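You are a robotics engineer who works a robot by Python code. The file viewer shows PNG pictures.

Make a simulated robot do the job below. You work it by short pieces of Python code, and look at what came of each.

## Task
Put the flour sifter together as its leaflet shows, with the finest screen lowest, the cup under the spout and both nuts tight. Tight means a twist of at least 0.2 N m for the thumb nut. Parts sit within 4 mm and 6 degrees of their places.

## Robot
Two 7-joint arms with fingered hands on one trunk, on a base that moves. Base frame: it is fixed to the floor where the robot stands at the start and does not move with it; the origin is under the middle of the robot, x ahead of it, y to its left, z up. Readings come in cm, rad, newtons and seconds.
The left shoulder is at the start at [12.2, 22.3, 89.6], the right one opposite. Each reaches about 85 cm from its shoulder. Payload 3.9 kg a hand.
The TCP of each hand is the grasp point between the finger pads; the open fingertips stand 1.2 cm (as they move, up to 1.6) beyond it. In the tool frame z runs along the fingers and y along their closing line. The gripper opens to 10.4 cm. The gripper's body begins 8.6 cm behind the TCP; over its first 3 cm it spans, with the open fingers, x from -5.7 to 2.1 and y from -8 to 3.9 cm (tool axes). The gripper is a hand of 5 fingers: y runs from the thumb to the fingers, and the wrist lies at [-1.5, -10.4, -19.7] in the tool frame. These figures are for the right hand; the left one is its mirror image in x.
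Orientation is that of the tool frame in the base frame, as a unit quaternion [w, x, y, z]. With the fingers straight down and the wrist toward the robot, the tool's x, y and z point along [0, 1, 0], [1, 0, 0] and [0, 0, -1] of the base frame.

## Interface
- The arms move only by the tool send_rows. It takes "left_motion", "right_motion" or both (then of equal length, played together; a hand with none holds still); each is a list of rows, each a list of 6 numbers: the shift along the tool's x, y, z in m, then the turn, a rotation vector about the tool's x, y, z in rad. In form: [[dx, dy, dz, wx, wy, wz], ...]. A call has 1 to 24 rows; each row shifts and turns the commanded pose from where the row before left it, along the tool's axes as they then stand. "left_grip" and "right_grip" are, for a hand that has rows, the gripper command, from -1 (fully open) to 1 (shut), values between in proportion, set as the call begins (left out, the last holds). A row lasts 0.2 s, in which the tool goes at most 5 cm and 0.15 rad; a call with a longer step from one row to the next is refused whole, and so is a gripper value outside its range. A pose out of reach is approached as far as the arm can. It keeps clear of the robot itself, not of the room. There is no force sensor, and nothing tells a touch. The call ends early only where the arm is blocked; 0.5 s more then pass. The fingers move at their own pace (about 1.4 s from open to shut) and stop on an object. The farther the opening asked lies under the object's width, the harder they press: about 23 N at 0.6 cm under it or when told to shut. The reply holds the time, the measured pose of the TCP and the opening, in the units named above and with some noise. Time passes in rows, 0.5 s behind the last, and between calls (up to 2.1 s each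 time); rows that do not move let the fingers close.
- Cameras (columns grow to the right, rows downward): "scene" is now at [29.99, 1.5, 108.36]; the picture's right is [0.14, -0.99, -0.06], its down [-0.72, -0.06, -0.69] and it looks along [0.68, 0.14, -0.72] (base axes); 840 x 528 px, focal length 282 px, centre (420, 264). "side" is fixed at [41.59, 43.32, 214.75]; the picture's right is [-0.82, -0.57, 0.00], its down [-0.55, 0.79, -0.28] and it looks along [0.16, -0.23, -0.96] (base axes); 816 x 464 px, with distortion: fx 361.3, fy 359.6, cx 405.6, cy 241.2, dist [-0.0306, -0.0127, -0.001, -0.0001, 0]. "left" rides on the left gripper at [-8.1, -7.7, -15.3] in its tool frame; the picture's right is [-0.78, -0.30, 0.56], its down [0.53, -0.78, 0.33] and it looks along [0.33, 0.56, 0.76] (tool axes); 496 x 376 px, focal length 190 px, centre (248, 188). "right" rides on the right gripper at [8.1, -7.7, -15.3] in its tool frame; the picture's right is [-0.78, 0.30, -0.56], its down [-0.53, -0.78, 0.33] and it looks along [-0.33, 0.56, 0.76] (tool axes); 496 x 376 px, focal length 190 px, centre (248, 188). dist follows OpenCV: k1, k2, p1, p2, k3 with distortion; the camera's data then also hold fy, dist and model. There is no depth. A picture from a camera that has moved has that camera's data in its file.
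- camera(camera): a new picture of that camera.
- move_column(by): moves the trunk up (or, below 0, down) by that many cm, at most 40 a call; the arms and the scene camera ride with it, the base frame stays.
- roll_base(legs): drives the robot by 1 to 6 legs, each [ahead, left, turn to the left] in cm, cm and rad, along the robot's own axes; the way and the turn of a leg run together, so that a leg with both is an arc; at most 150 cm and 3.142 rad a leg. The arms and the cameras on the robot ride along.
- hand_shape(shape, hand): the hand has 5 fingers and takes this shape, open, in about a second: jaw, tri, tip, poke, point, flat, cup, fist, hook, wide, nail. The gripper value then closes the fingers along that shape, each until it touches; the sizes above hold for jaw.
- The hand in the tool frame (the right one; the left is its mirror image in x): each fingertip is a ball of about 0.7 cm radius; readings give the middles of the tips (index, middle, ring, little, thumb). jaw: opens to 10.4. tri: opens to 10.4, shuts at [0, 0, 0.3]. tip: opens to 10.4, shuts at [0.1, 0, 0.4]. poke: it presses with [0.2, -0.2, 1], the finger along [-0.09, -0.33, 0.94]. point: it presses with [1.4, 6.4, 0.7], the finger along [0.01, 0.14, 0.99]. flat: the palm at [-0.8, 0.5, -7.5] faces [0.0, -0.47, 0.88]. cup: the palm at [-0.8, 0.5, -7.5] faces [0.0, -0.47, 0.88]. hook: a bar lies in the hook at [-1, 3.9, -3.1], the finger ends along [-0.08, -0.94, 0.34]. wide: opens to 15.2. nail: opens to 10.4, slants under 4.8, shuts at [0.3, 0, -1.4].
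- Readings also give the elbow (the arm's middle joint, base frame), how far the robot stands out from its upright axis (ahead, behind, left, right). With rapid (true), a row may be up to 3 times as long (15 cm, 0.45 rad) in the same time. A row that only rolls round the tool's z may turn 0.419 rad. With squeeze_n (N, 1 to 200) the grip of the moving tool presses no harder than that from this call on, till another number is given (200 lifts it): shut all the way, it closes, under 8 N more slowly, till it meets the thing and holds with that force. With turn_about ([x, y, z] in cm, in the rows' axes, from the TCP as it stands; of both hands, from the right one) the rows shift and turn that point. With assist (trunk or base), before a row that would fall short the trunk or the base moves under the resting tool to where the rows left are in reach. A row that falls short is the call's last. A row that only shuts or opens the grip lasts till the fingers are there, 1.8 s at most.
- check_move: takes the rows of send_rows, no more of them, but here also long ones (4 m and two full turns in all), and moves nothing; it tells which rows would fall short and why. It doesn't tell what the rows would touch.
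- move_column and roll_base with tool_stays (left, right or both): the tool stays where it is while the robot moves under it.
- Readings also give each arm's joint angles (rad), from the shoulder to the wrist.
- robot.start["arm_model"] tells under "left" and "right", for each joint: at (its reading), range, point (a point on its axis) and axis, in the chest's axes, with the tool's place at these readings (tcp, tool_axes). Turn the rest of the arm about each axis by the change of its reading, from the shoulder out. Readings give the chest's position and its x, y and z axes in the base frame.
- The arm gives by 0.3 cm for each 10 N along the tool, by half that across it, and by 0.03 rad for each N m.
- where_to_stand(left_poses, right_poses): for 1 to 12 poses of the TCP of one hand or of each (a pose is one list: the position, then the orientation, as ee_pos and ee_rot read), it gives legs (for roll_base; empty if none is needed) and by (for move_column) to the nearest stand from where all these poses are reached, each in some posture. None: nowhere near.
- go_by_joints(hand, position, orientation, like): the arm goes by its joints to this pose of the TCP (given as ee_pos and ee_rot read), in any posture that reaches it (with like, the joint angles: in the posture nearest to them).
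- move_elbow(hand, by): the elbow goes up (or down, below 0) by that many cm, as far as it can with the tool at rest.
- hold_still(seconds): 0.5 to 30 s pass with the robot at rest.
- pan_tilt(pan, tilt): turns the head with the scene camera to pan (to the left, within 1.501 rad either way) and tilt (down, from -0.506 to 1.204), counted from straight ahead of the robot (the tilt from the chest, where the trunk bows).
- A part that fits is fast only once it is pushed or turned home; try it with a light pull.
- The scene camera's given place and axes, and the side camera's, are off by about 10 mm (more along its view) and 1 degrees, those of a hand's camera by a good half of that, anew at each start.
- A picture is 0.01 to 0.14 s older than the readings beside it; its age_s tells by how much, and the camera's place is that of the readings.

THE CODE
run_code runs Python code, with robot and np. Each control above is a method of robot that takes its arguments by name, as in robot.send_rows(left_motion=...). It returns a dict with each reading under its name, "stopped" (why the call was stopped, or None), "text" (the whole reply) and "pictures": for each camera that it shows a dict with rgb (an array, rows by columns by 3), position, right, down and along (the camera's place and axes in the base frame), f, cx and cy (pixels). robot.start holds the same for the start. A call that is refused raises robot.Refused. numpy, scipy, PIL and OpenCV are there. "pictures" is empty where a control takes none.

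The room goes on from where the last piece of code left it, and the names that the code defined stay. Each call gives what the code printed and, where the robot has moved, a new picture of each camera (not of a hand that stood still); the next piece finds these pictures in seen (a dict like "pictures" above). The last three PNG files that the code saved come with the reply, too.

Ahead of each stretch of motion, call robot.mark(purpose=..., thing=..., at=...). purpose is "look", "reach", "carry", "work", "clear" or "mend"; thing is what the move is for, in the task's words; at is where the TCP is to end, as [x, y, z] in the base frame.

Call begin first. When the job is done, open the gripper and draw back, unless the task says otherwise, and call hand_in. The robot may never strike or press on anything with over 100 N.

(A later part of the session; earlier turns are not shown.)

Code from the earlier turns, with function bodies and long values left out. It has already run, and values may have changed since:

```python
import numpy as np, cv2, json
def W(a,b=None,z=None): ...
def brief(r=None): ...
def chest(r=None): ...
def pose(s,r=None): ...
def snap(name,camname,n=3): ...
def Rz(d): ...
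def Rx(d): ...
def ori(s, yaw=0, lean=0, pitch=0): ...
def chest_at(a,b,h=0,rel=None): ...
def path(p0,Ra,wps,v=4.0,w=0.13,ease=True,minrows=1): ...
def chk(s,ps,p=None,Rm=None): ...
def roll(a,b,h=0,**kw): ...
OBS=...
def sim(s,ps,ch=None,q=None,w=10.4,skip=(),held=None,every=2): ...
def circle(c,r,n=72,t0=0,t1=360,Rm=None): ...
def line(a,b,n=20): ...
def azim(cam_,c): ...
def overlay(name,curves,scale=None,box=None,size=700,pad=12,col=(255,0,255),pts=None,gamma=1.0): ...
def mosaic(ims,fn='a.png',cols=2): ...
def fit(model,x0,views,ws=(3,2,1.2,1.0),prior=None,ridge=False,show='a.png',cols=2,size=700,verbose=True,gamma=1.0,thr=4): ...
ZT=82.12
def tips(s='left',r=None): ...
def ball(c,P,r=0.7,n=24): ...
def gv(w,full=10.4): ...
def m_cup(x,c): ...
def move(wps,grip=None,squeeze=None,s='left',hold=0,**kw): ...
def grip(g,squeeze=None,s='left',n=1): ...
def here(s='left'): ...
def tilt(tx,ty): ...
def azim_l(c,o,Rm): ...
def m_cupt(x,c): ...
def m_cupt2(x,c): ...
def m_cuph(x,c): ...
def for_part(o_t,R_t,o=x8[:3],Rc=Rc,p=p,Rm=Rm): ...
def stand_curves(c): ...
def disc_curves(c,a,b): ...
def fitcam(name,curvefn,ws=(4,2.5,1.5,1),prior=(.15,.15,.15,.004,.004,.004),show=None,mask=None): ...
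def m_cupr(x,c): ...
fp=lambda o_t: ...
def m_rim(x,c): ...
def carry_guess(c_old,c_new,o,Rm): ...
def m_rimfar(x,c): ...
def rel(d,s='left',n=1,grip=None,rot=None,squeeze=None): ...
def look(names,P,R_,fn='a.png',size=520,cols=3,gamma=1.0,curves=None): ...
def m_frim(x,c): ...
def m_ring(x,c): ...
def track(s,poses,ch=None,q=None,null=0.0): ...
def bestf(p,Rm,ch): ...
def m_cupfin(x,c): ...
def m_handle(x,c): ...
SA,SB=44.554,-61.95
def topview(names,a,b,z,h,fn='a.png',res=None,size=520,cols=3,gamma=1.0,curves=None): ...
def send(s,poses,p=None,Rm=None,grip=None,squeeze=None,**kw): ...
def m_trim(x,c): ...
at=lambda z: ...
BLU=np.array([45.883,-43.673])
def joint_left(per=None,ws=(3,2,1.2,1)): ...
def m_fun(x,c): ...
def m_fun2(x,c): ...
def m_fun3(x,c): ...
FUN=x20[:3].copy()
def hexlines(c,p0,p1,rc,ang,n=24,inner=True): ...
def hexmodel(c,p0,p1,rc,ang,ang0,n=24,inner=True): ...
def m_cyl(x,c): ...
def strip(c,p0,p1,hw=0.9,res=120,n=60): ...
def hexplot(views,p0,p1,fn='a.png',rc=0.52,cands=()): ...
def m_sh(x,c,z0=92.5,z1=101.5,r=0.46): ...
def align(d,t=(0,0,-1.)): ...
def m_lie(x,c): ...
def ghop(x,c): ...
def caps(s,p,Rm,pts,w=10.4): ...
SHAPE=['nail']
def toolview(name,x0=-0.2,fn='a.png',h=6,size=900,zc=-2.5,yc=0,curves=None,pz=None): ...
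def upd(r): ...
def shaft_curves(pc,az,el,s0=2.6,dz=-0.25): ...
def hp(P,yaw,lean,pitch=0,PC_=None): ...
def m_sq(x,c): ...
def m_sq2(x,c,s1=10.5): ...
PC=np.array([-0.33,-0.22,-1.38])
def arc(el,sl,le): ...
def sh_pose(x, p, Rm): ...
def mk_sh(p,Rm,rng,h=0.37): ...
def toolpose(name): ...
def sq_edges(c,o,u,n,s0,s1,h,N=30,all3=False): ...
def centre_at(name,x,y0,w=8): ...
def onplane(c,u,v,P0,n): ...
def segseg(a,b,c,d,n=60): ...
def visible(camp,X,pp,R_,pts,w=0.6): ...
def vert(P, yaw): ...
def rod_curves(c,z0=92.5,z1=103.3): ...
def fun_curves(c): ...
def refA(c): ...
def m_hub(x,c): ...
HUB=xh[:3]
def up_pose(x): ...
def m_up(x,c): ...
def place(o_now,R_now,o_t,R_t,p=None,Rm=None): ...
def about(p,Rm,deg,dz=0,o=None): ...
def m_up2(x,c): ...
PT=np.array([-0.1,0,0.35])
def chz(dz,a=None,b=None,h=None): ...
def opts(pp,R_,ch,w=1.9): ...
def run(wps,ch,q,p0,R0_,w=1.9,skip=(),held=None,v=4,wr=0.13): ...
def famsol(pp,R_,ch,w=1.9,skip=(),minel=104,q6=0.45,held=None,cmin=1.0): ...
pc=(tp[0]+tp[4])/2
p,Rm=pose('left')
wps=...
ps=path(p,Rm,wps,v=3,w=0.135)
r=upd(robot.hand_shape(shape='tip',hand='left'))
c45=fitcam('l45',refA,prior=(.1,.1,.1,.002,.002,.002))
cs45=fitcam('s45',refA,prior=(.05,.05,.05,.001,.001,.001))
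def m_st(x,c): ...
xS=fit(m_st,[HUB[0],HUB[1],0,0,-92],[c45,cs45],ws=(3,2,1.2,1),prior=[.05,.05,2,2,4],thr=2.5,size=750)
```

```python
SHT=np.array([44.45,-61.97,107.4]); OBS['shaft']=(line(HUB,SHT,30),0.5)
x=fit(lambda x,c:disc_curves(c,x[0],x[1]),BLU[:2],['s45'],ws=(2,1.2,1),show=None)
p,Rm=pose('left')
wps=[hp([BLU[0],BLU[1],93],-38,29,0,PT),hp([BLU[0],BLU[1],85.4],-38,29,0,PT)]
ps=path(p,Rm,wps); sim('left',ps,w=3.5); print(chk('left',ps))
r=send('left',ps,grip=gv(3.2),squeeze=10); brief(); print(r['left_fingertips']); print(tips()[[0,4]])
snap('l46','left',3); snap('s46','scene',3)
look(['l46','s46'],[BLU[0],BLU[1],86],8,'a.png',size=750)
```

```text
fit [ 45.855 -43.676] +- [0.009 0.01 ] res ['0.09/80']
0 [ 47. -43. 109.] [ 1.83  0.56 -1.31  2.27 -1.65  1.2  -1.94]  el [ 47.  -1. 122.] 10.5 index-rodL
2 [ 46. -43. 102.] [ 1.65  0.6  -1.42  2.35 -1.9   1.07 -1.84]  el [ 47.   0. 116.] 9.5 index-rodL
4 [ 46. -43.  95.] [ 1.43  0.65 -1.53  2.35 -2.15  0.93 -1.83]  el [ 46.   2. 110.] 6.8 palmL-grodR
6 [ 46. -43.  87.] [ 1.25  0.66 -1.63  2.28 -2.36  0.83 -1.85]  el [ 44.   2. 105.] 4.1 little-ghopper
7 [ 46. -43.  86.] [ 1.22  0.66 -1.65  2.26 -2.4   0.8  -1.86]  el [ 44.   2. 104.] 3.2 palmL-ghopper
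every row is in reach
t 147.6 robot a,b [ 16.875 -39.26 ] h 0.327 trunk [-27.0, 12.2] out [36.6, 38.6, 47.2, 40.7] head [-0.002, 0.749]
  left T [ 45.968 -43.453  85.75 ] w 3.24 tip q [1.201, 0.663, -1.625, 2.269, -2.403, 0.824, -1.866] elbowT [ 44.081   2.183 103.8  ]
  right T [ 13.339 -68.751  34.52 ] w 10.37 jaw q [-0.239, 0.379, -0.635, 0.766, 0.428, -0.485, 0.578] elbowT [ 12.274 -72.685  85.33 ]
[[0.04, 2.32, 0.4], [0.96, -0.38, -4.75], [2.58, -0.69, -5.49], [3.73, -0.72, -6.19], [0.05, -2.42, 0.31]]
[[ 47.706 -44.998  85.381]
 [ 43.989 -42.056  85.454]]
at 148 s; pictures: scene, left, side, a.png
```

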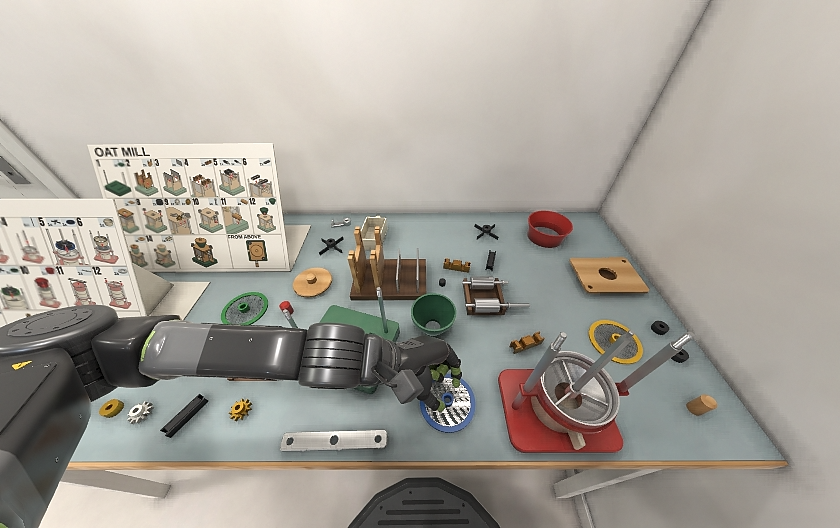

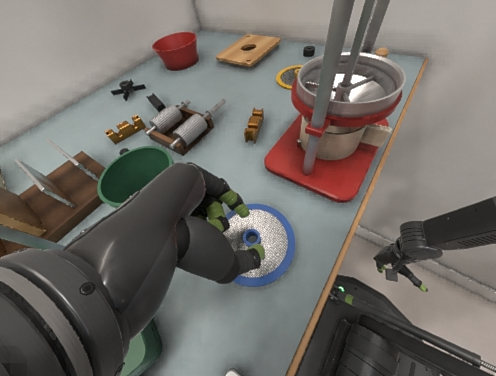

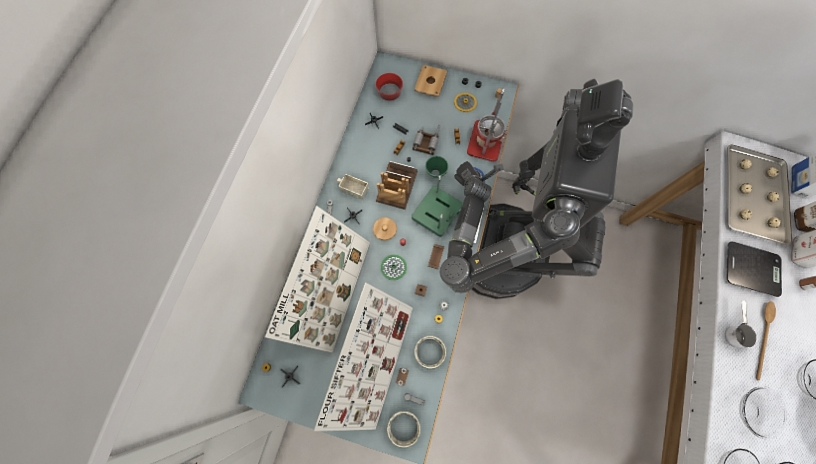

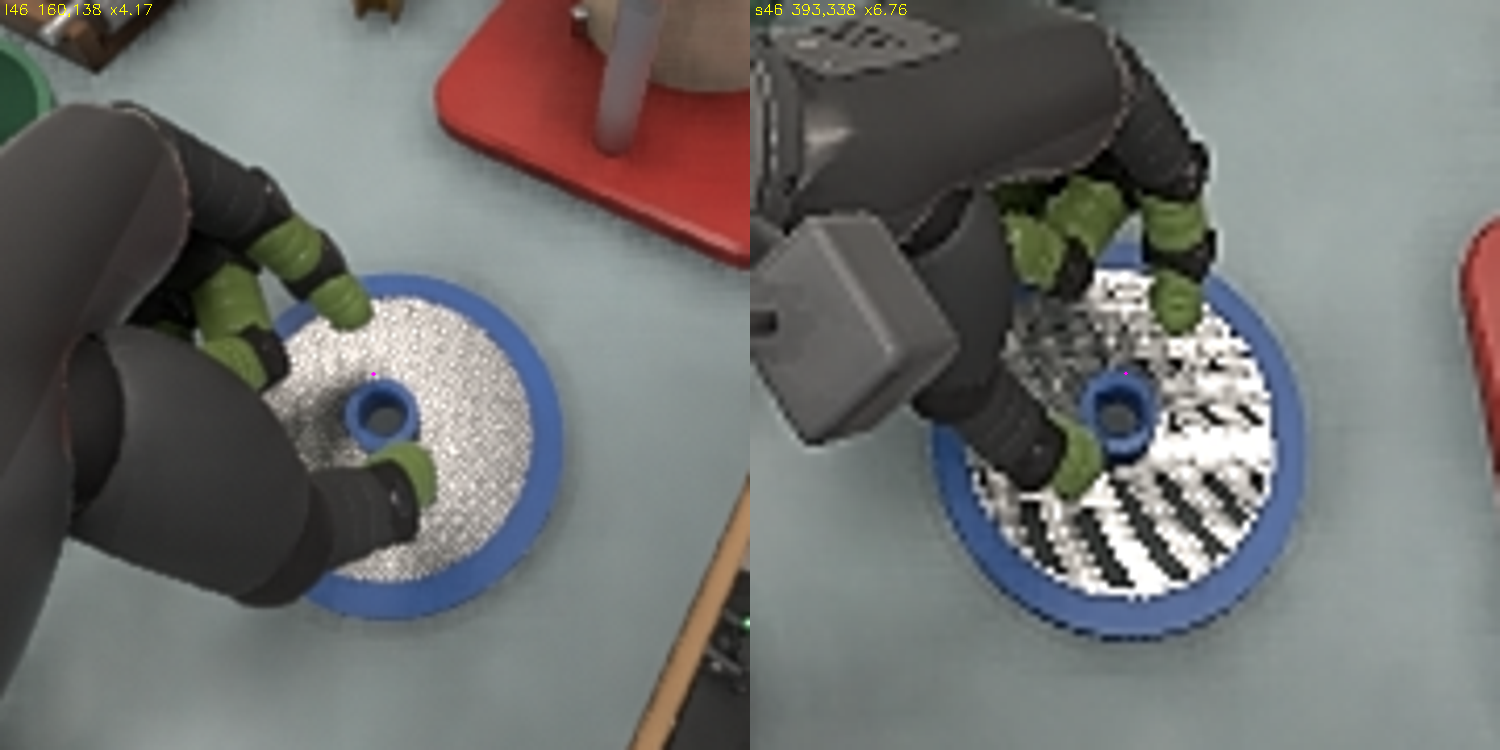

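```python
def sphere(c,P,r=0.7,n=24):
    v=P-c['position']; v/=np.linalg.norm(v); e1=np.cross(v,[0.1,0.2,1]); e1/=np.linalg.norm(e1); e2=np.cross(v,e1); t=np.linspace(0,2*np.pi,n)
    return P+r*(np.cos(t)[:,None]*e1+np.sin(t)[:,None]*e2)
tp=tips()
look(['l46','s46'],[BLU[0],BLU[1],85],3.6,'a.png',size=750,curves=lambda c:[sphere(c,tp[0]),sphere(c,tp[4]),circle([45.86,-43.675,83.5],0.95,24),circle([45.86,-43.675,83.5],0.6,24)])
def m_scr(x,c):
    o=x[:3]; R_=tilt(x[3],x[4]); az=azim_l(c,o,R_); z=R_[:,2]
    return [circle(o,4.85,40,az-80,az+80,R_),circle(o+0.36*z,4.85,40,az+100,az+260,R_),circle(o+0.36*z,x[5],60,0,360,R_),circle(o+x[6]*z,x[7],14,az+100,az+260,R_)]
x=fit(m_scr,[45.86,-43.675,ZT,0,0,4.0,1.4,0.95],['l46','s46'],ws=(2,1.2,1),prior=[.2,.2,.02,.05,.05,.1,.2,.05],show='b.png')
```

```text
fit [ 45.866 -43.576  82.112   0.008  -0.      4.003   1.429   0.953] +- [0.007 0.008 0.016 0.05  0.049 0.007 0.091 0.028] res ['0.24/117', '0.49/133']
at 148 s; pictures: a.png, b.png
```

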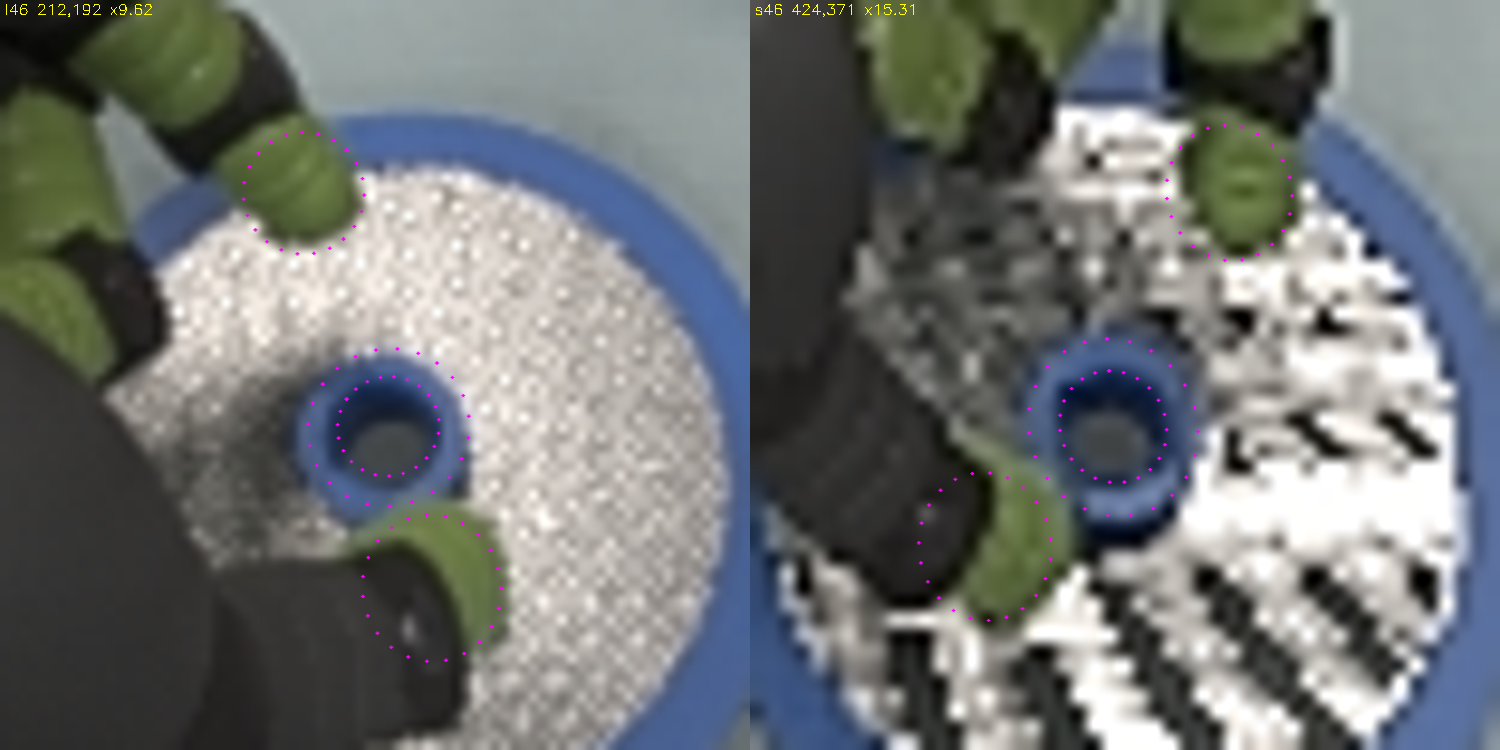

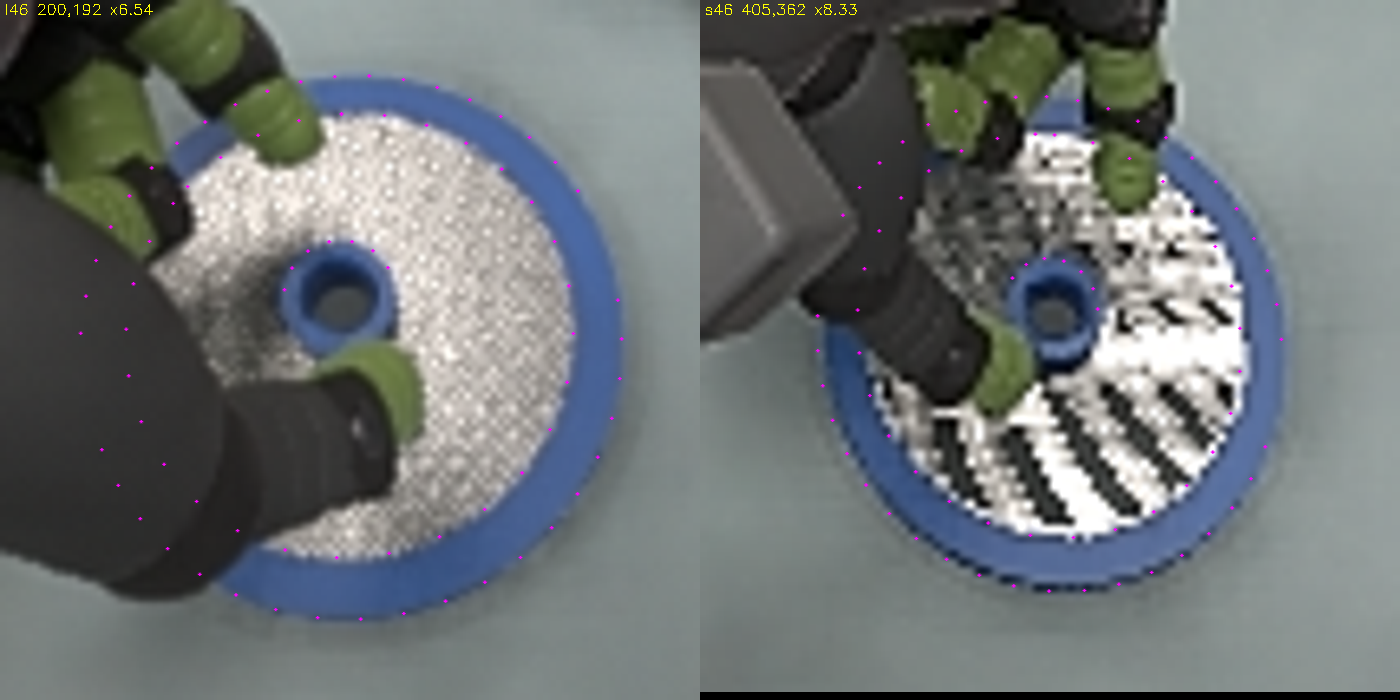

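```python
p,Rm=pose('left')
r=send('left',[(p+[0,-0.04,-1.3],Rm),(p+[0,-0.04,-2.0],Rm),(p+[0,-0.04,-2.27],Rm)]); print(tips()[[0,4]],r['left_fingertips'])
r=grip(1,10); print(tips()[[0,4]])
snap('l47','left',3); snap('s47','scene',3)
look(['l47','s47'],[BLU[0],BLU[1],84],5,'a.png',size=750)
```

```text
[[ 47.754 -45.04   83.256]
 [ 43.994 -42.219  83.369]] [[0.04, 2.32, 0.4], [0.96, -0.38, -4.75], [2.58, -0.69, -5.49], [3.73, -0.72, -6.19], [-0.09, -2.38, 0.33]]
width 2.01 [[-0.1, 1.65, 0.4], [0.96, -0.38, -4.75], [2.58, -0.69, -5.49], [3.73, -0.72, -6.19], [-0.11, -1.93, 0.35]]
[[ 47.153 -44.716  83.342]
 [ 44.335 -42.507  83.382]]
at 149 s; pictures: scene, left, side, a.png
```

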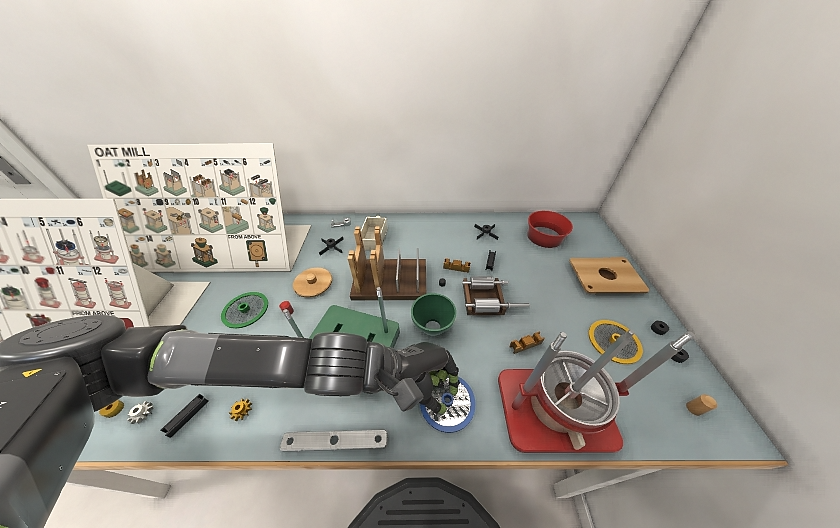

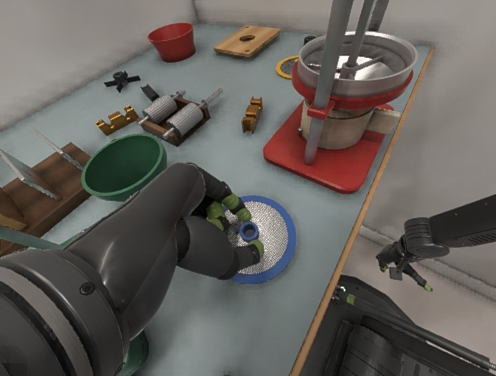

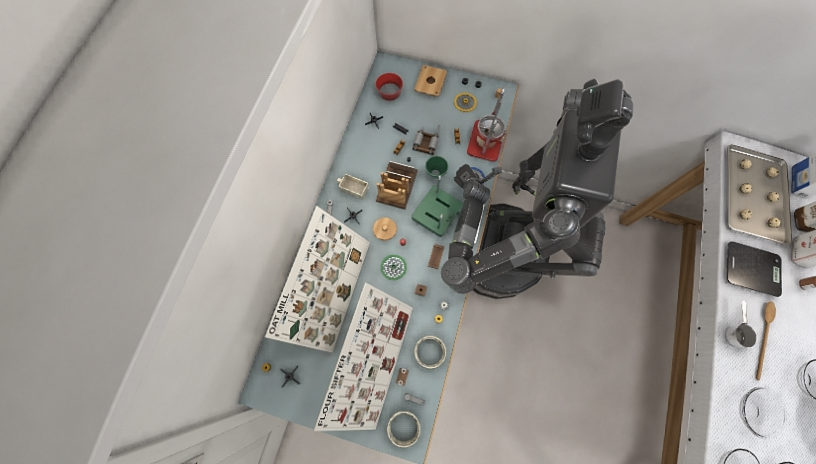

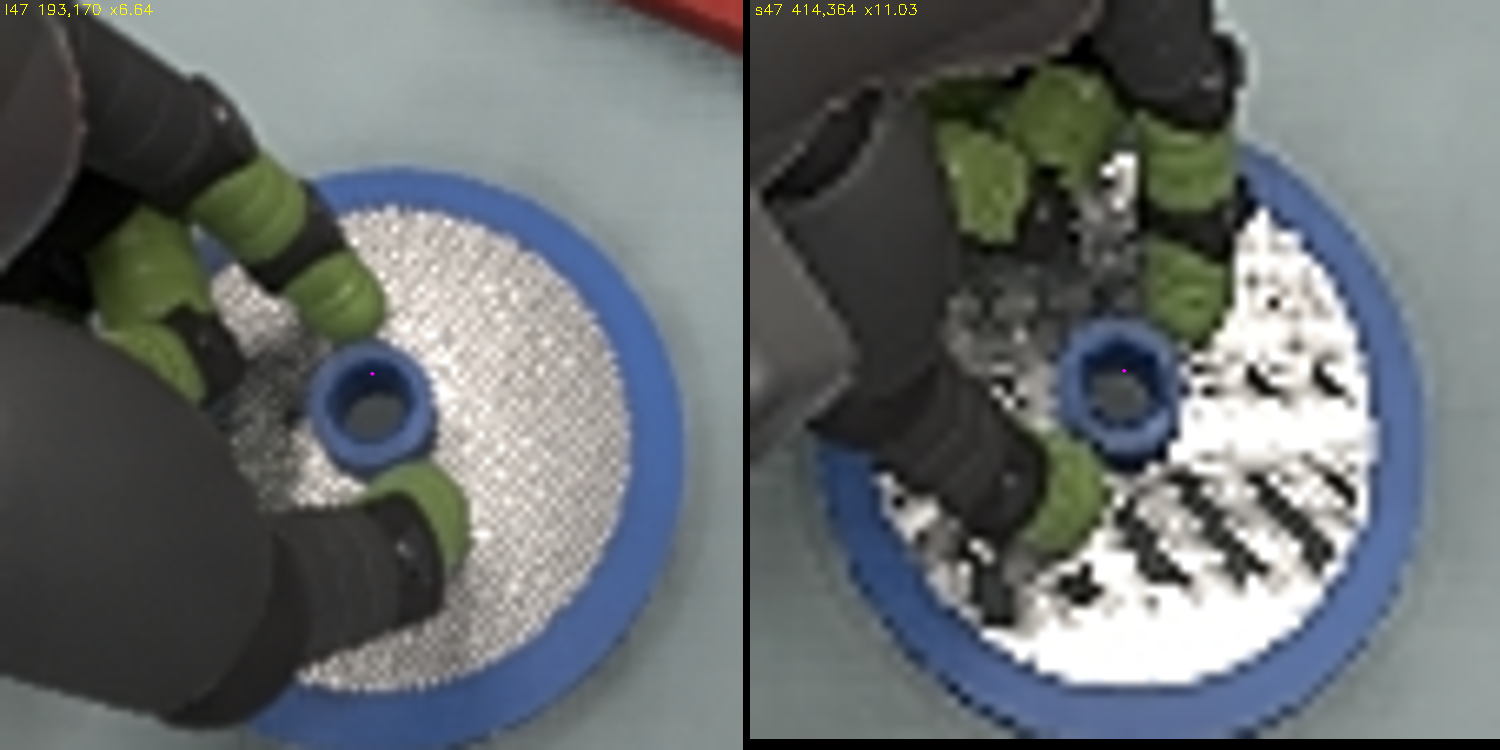

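```python
robot.mark(purpose='carry',thing='blue screen',at=W(HUB[0],HUB[1],93).tolist())
p,Rm=pose('left')
r=send('left',[(p,Rm),(p+[0,0,0.1],Rm),(p+[0,0,0.6],Rm),(p+[0,0,1.6],Rm),(p+[0,0,3.0],Rm)]); print(r['left_width'],r['left_fingertips'],tips()[[0,4]])
snap('l48','left',3); snap('s48','scene',3)
def vis_mask(name,w=2):
    pass
def m_scr(x,c):
    o=x[:3]; R_=tilt(x[3],x[4]); az=azim_l(c,o,R_); z=R_[:,2]
    return [circle(o,4.85,40,az-80,az+80,R_),circle(o+0.36*z,4.85,40,az+100,az+260,R_),circle(o+0.36*z,4.0,60,0,360,R_),circle(o+1.42*z,0.95,14,az+100,az+260,R_)]
x=fit(m_scr,[45.75,-43.6,ZT+2.8,0,0],['l48','s48'],ws=(5,3,2,1.2,1),prior=[.5,.5,.5,5,5],show='b.png')
```

```text
1.55 [[-0.08, 1.31, 0.4], [0.83, -0.35, -5.45], [2.5, -0.61, -6.23], [3.65, -0.73, -6.88], [-0.03, -1.74, 0.23]] [[ 46.791 -44.678  86.185]
 [ 44.458 -42.711  86.317]]
fit [ 45.704 -43.443  85.04   -0.874   0.967] +- [0.008 0.008 0.031 0.318 0.293] res ['0.22/112', '0.50/131']
at 151 s; pictures: scene, left, side, b.png
```

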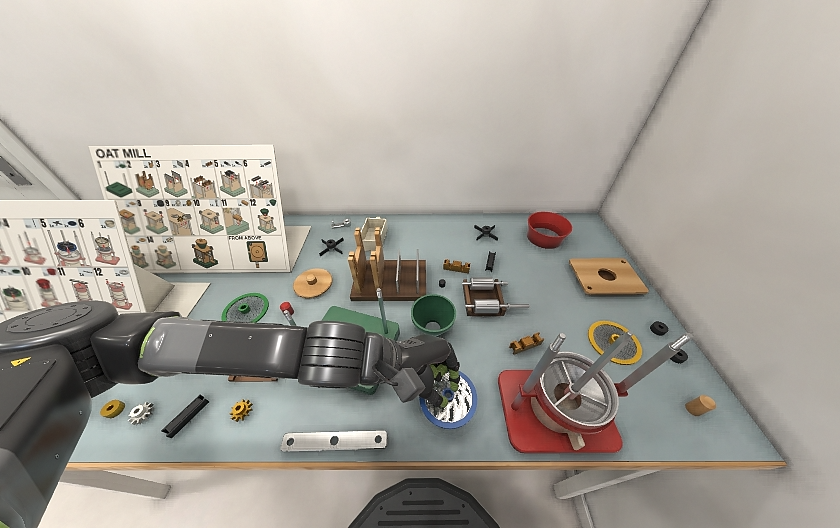

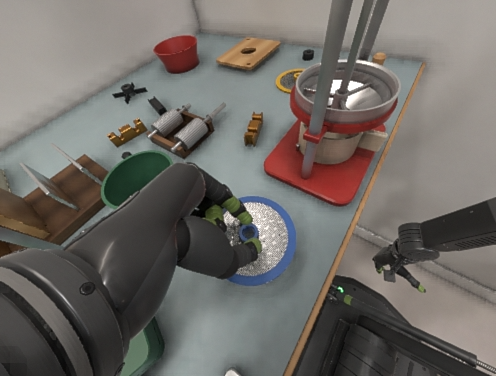

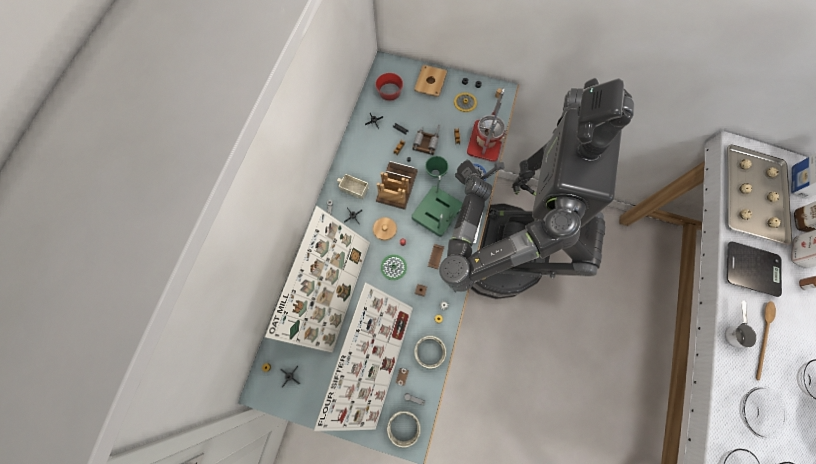

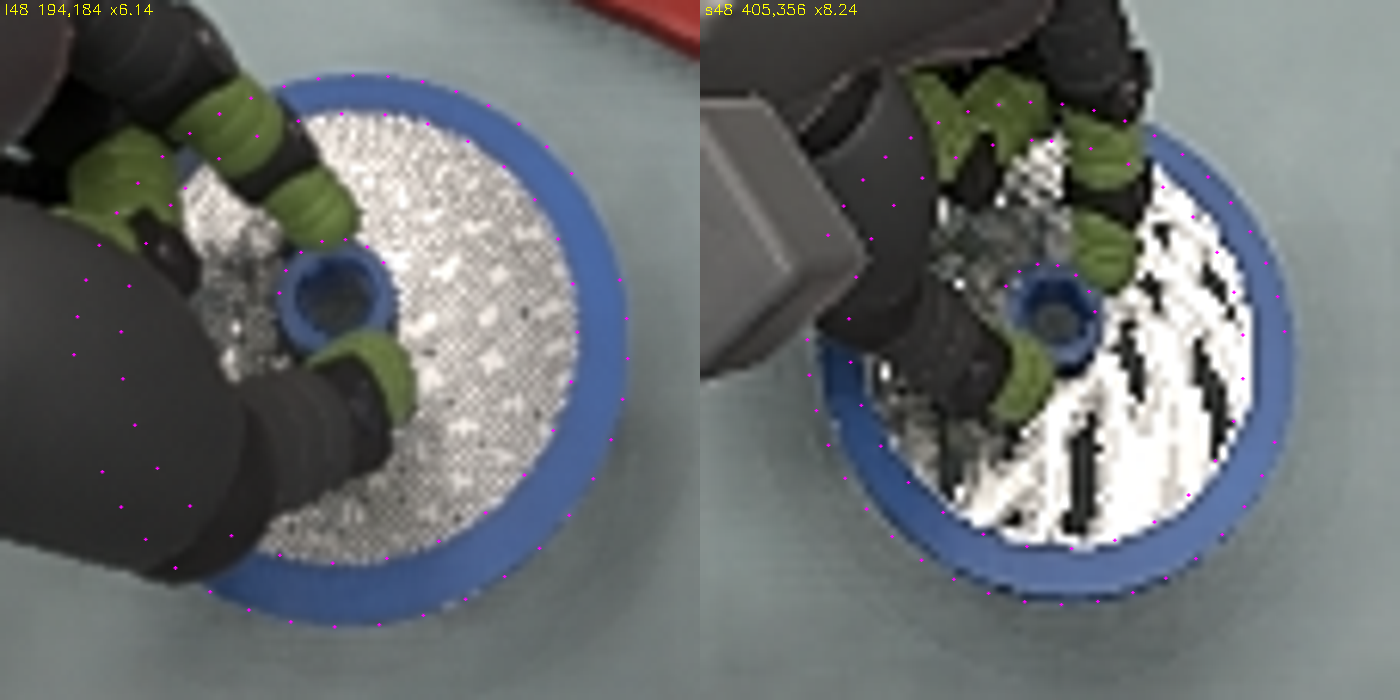

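```python
def disc_clear(o,r,h,skip=()):
    out=[]
    for n,(P,ro) in OBS.items():
        if n in skip: continue
        dr=np.maximum(np.hypot(*(P[:,:2]-o[:2]).T)-r,0); dz=np.maximum(np.maximum(o[2]-P[:,2],P[:,2]-o[2]-h),0); out.append((np.hypot(dr,dz).min()-ro,n))
    return min(out)
def before_roll(pp,R_,st):
    """hand pose now that becomes (pp,R_) after rolling to stance st"""
    c0=chest(); c1=chest_at(*st); D=c0[1]@c1[1].T; return c0[0]+D@(pp-c1[0]),D@R_
HOME2=(17.3,-39.3,-0.65)
PT=np.array([-0.05,-0.2,0.32])
tgt=hp([SHT[0],SHT[1],111.5],-89,29,0,PT); pre=before_roll(*tgt,HOME2); print(pre[0])
p,Rm=pose('left')
ps=path(p,Rm,[(p+[0,0.3,10],Rm),(p+[2.5,1.2,19],ori('left',-45,29)),pre]); q=sim('left',ps,w=1.9); print(min(disc_clear(a+b@PT-[0,0,1.2],4.85,0.4) for a,b in ps)); print(chk('left',ps))
ch=chest_at(*HOME2); ps2=path(*tgt,[hp([SHT[0],SHT[1],93.2],-89,29,0,PT)],v=2); sim('left',ps2,ch,q,w=1.9,skip=('shaft',))
```

```text
[ 52.497 -40.696 111.756]
0 [ 46. -44.  89.] [ 1.27  0.66 -1.6   2.3  -2.33  0.86 -1.84]  el [ 45.   2. 106.] 4.6 little-ghopper
2 [ 46. -43.  96.] [ 1.46  0.66 -1.5   2.36 -2.08  0.94 -1.83]  el [ 46.   2. 111.] 7.2 palmL-grodR
4 [ 48. -43. 104.] [ 1.64  0.68 -1.4   2.25 -1.65  0.93 -2.1 ]  el [ 46.   2. 116.] 10.1 little-grodR
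6 [ 51. -41. 110.] [ 1.73  0.67 -1.3   2.02 -1.3   1.04 -2.46]  el [ 46.   2. 119.] 13.8 index-rodL
7 [ 52. -41. 112.] [ 1.73  0.66 -1.28  1.95 -1.24  1.08 -2.54]  el [ 46.   2. 119.] 15.1 index-rodL
(np.float64(5.874503082016272), 'rodL')
every row is in reach
0 [ 45. -62. 111.] [ 1.72  0.67 -1.29  1.97 -1.25  1.07 -2.55]  el [ 65. -24. 118.] 5.3 index-rodR
2 [ 45. -62. 107.] [ 1.65  0.68 -1.33  2.   -1.32  1.01 -2.55]  el [ 65. -24. 117.] 3.8 index-rodR
4 [ 45. -62. 103.] [ 1.59  0.7  -1.37  2.03 -1.39  0.95 -2.57]  el [ 66. -23. 115.] 2.9 index-rodR
6 [ 45. -62. 100.] [ 1.52  0.71 -1.42  2.04 -1.46  0.89 -2.58]  el [ 65. -23. 113.] 2.8 index-rodR
8 [ 45. -62.  96.] [ 1.46  0.71 -1.47  2.04 -1.53  0.84 -2.61]  el [ 65. -23. 111.] 2.6 wrist-rodL
10 [ 45. -62.  93.] [ 1.41  0.71 -1.5   2.03 -1.58  0.8  -2.63]  el [ 65. -23. 110.] 1.1 cam-rodL
at 151 s; pictures: scene, side
```

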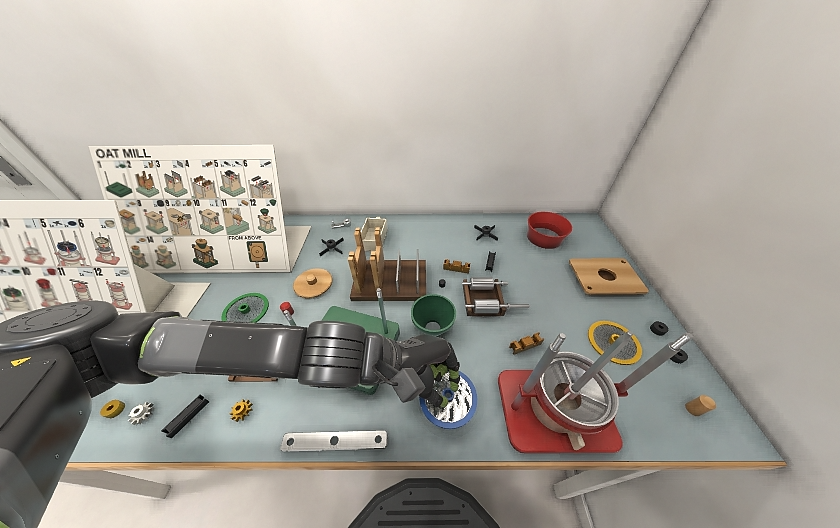

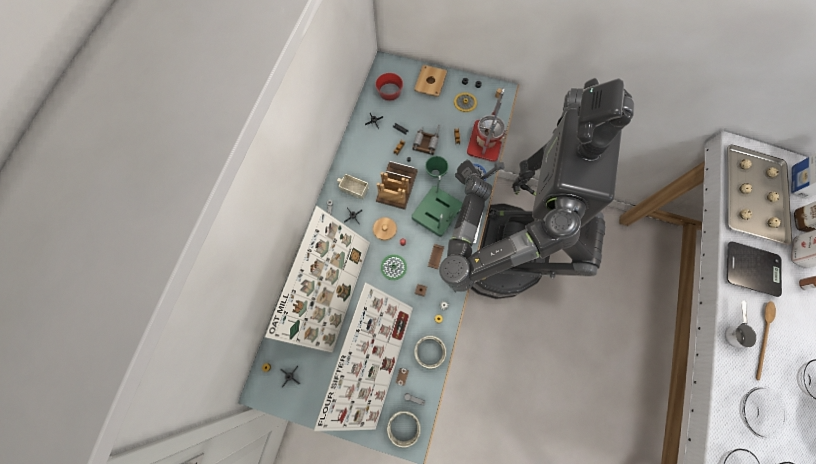

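```python
r=send('left',ps); print(r['left_width']); 
r=roll(*HOME2); brief(); print(r['left_fingertips'])
snap('l49','left',4); snap('s49','scene',4)
look(['l49','s49'],[44.5,-62,108],9,'a.png',size=750)
```

```text
1.48
t 155.3 robot a,b [ 17.789 -39.174] h -0.327 trunk [-27.0, 12.2] out [44.6, 38.4, 47.9, 40.6] head [-0.002, 0.749]
  left T [ 44.9   -62.162 111.48 ] w 1.53 tip q [1.702, 0.656, -1.236, 1.96, -1.258, 1.103, -2.538] elbowT [ 65.854 -24.816 118.02 ]
  right T [ -3.468 -60.285  34.56 ] w 10.37 jaw q [-0.236, 0.375, -0.637, 0.752, 0.433, -0.478, 0.572] elbowT [ -6.211 -62.735  85.1  ]
[[-0.08, 1.31, 0.4], [0.76, -0.22, -5.59], [2.48, -0.48, -6.35], [3.56, -0.7, -6.92], [-0.02, -1.74, 0.28]]
at 155 s; pictures: scene, right, left, side, a.png
```

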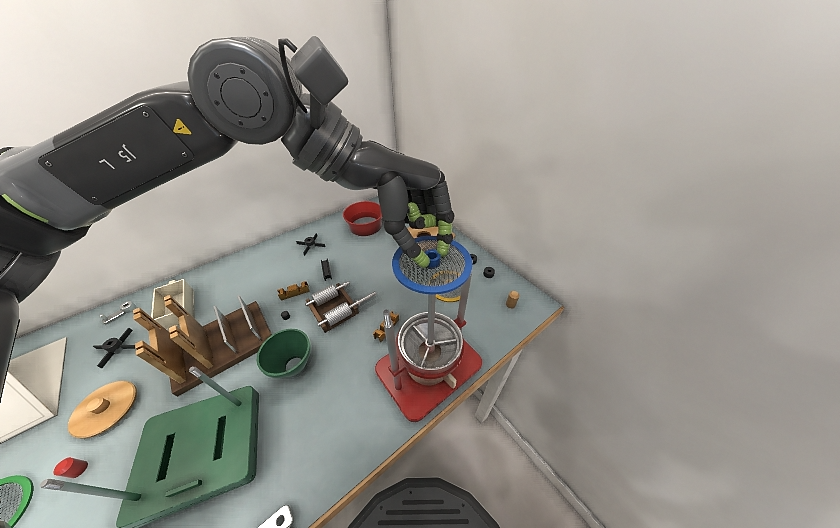

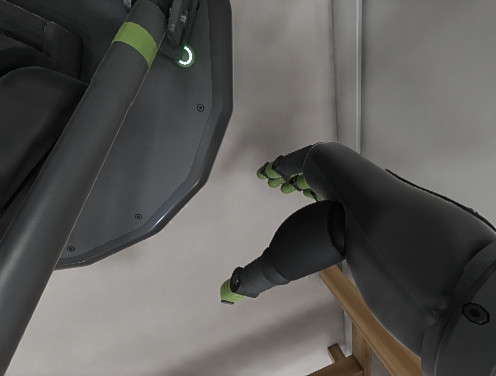

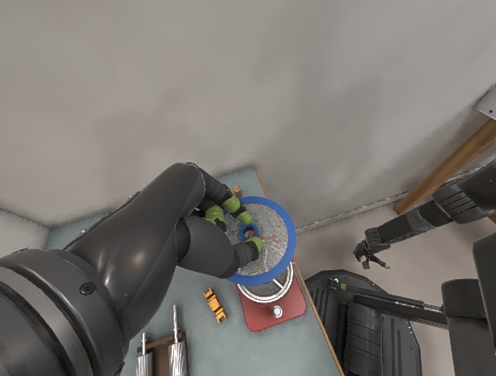

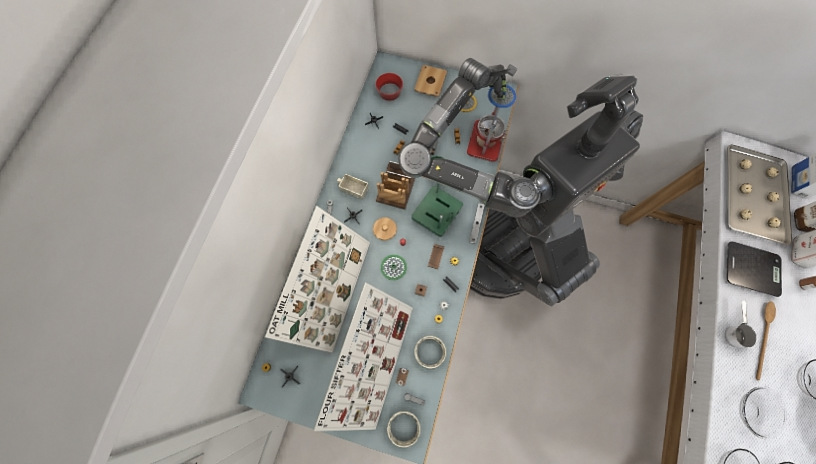

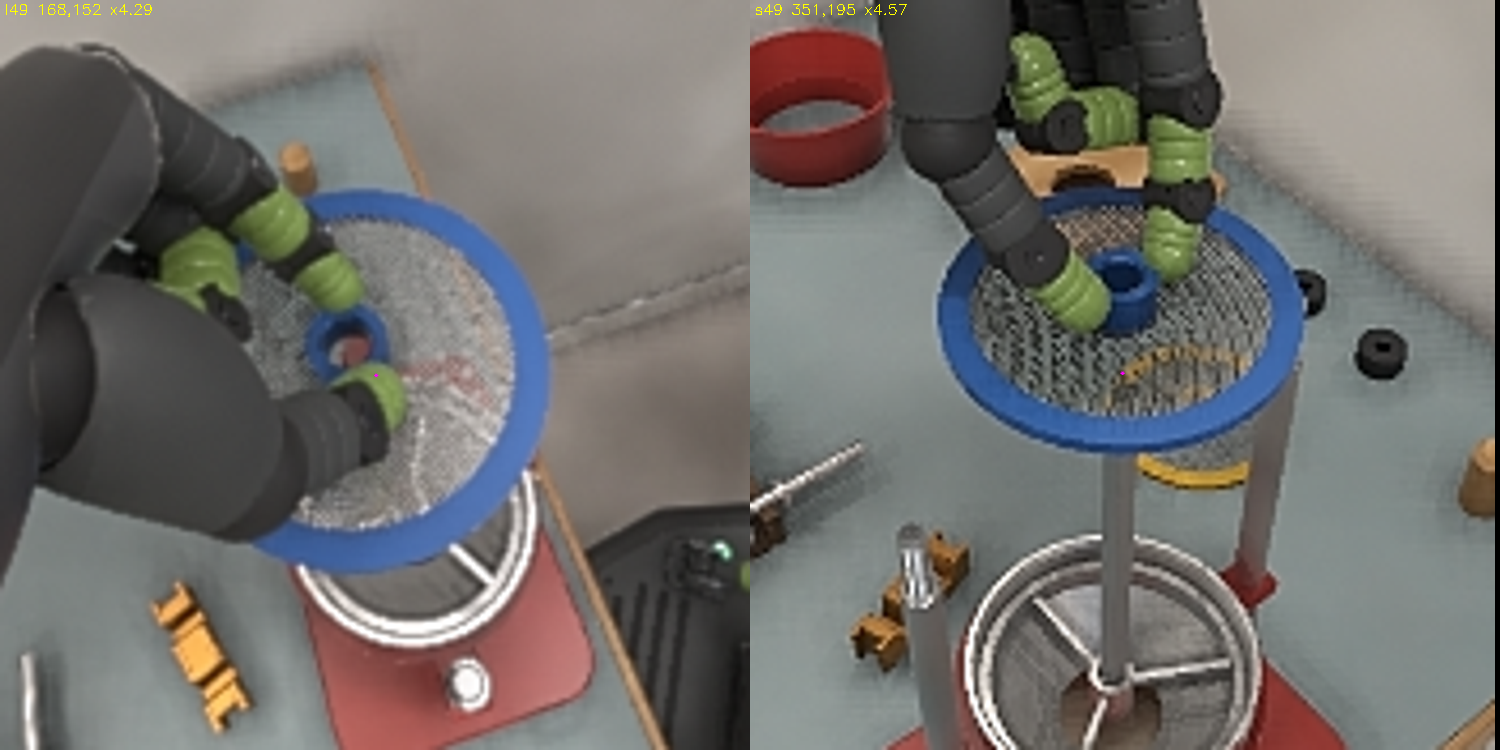

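```python
def refS(c):
    az=azim(c,FUN); return rod_curves(c,92.5,100)+[circle(FUN,5.3,50,az+100,az+260),circle([SA,SB,91.31],5.78,40,az-60,az+60)]
cs=fitcam('s49',refS,prior=(.05,.05,.05,.001,.001,.001))
tp=tips(); pc=(tp[0]+tp[4])/2; print(pc)
x1=fit(m_scr,list(pc-[0,0,1.2])+[0,0],[cs],ws=(5,3,2,1.2,1),prior=[.5,.5,.5,5,5],show='a.png')
def m_st2(x,c):
    R_=tilt(x[2],x[3])@Rz(x[4]); o=np.r_[x[:2],91.67]; return sq_edges(c,o,R_[:,2],R_[:,0],0.8,10,0.362,40)
x=fit(m_st2,[HUB[0],HUB[1],0,0,-90.5],[cs],ws=(2,1.2,1),prior=[.03,.03,1,1,1],thr=2.5,show=None)
def refL(c):
    az=azim(c,FUN); return [circle(FUN,5.3,30,az-50,az+50),circle(FUN,5.0,30,az-50,az+50),circle([SA,SB+7,104.0],0.59,20)]
cl=fitcam('l49',refL,prior=(.1,.1,.1,.002,.002,.002),ws=(2.5,1.5,1))
x2=fit(m_scr,x1,[cl],ws=(3,2,1.2,1),prior=[.5,.5,.5,5,5],show=None)
x3=fit(m_scr,x1,[cl,cs],ws=(3,2,1.2,1),prior=[.5,.5,.5,5,5],show=None)
mosaic([overlay(cl,refL(cl)+[circle([SA,SB+7,106.65],0.35,12)],size=700)],'b.png')
```

```text
s49 dcam [-0.01  -0.028 -0.025] [ 0.027  0.005 -0.01 ] res 0.14 179
[ 44.69  -61.95  111.206]
fit [ 44.945 -62.214 109.987  -0.165   0.313] +- [0.031 0.026 0.041 0.179 0.174] res ['0.15/147']
fit [ 44.435 -62.005   0.116   0.348 -90.707] +- [0.024 0.022 0.62  0.709 0.995] res ['0.14/79']
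l49 dcam [-0.14  -0.115  0.036] [ 0.095 -0.052  0.035] res 0.31 79
fit [ 45.084 -62.035 110.048  -0.204   0.512] +- [0.008 0.01  0.035 0.381 0.404] res ['0.21/114']
fit [ 45.069 -62.058 109.99   -0.307   1.153] +- [0.006 0.006 0.011 0.165 0.167] res ['0.23/113', '0.40/136']
at 155 s; pictures: a.png, b.png
```

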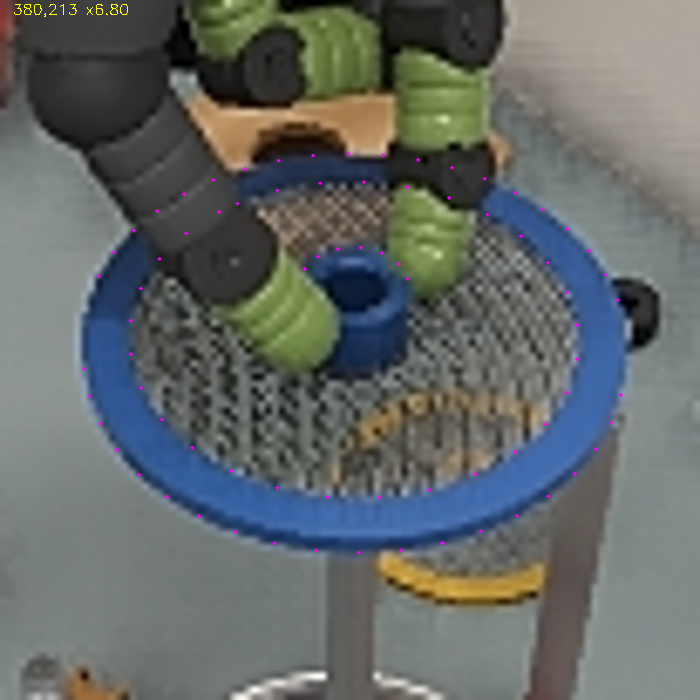

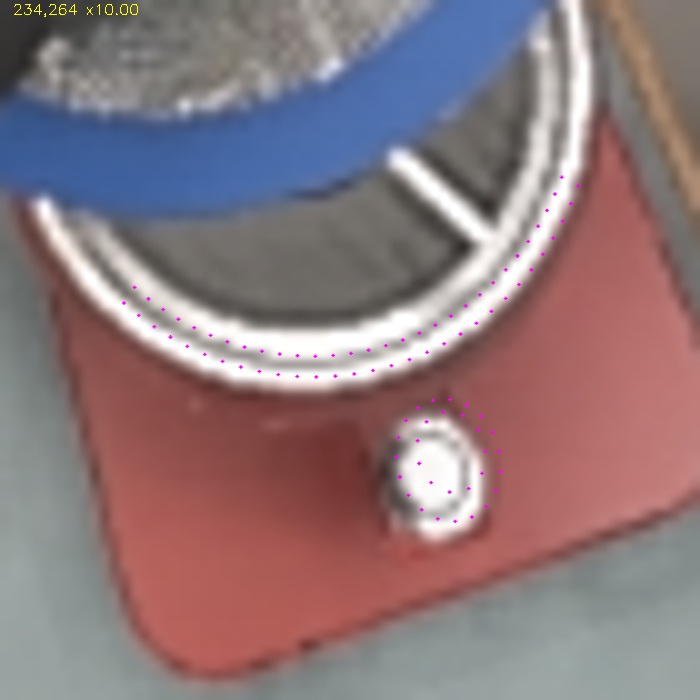

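```python
SHT=np.array([44.45,-61.98,107.4])
def moveby(d,n=None,v=1.0,rot=None,grip=None,squeeze=None):
    p,Rm=pose('left'); d=np.array(d,float); n=n or max(1,int(np.ceil(np.linalg.norm(d)/v)))
    return rel(d,n=n,rot=rot,grip=grip,squeeze=squeeze)
p,Rm=pose('left'); d=SHT+[0,0,0.4]-x1[:3]; print(d)
r=send('left',[(p+d*[0.7,0.7,0.35],Rm),(p+d*[1,1,0.8],Rm),(p+d,Rm)])
snap('l50','left',3); snap('s50','scene',4)
cs=fitcam('s50',refS,prior=(.05,.05,.05,.001,.001,.001))
x1=fit(m_scr,list(SHT+[0,0,0.4])+[0,0],[cs],ws=(3,2,1.2,1),prior=[.5,.5,.5,5,5],show=None)
look(['l50',cs],SHT+[0,0,0.7],3,'a.png',size=700)
```

```text
[-0.495  0.234 -2.187]
s50 dcam [-0.015 -0.025 -0.03 ] [0.018 0.007 0.01 ] res 0.14 177
fit [ 44.361 -61.907 107.944  -0.023   0.145] +- [0.031 0.027 0.046 0.204 0.21 ] res ['0.16/144']
at 157 s; pictures: scene, left, side, a.png
```

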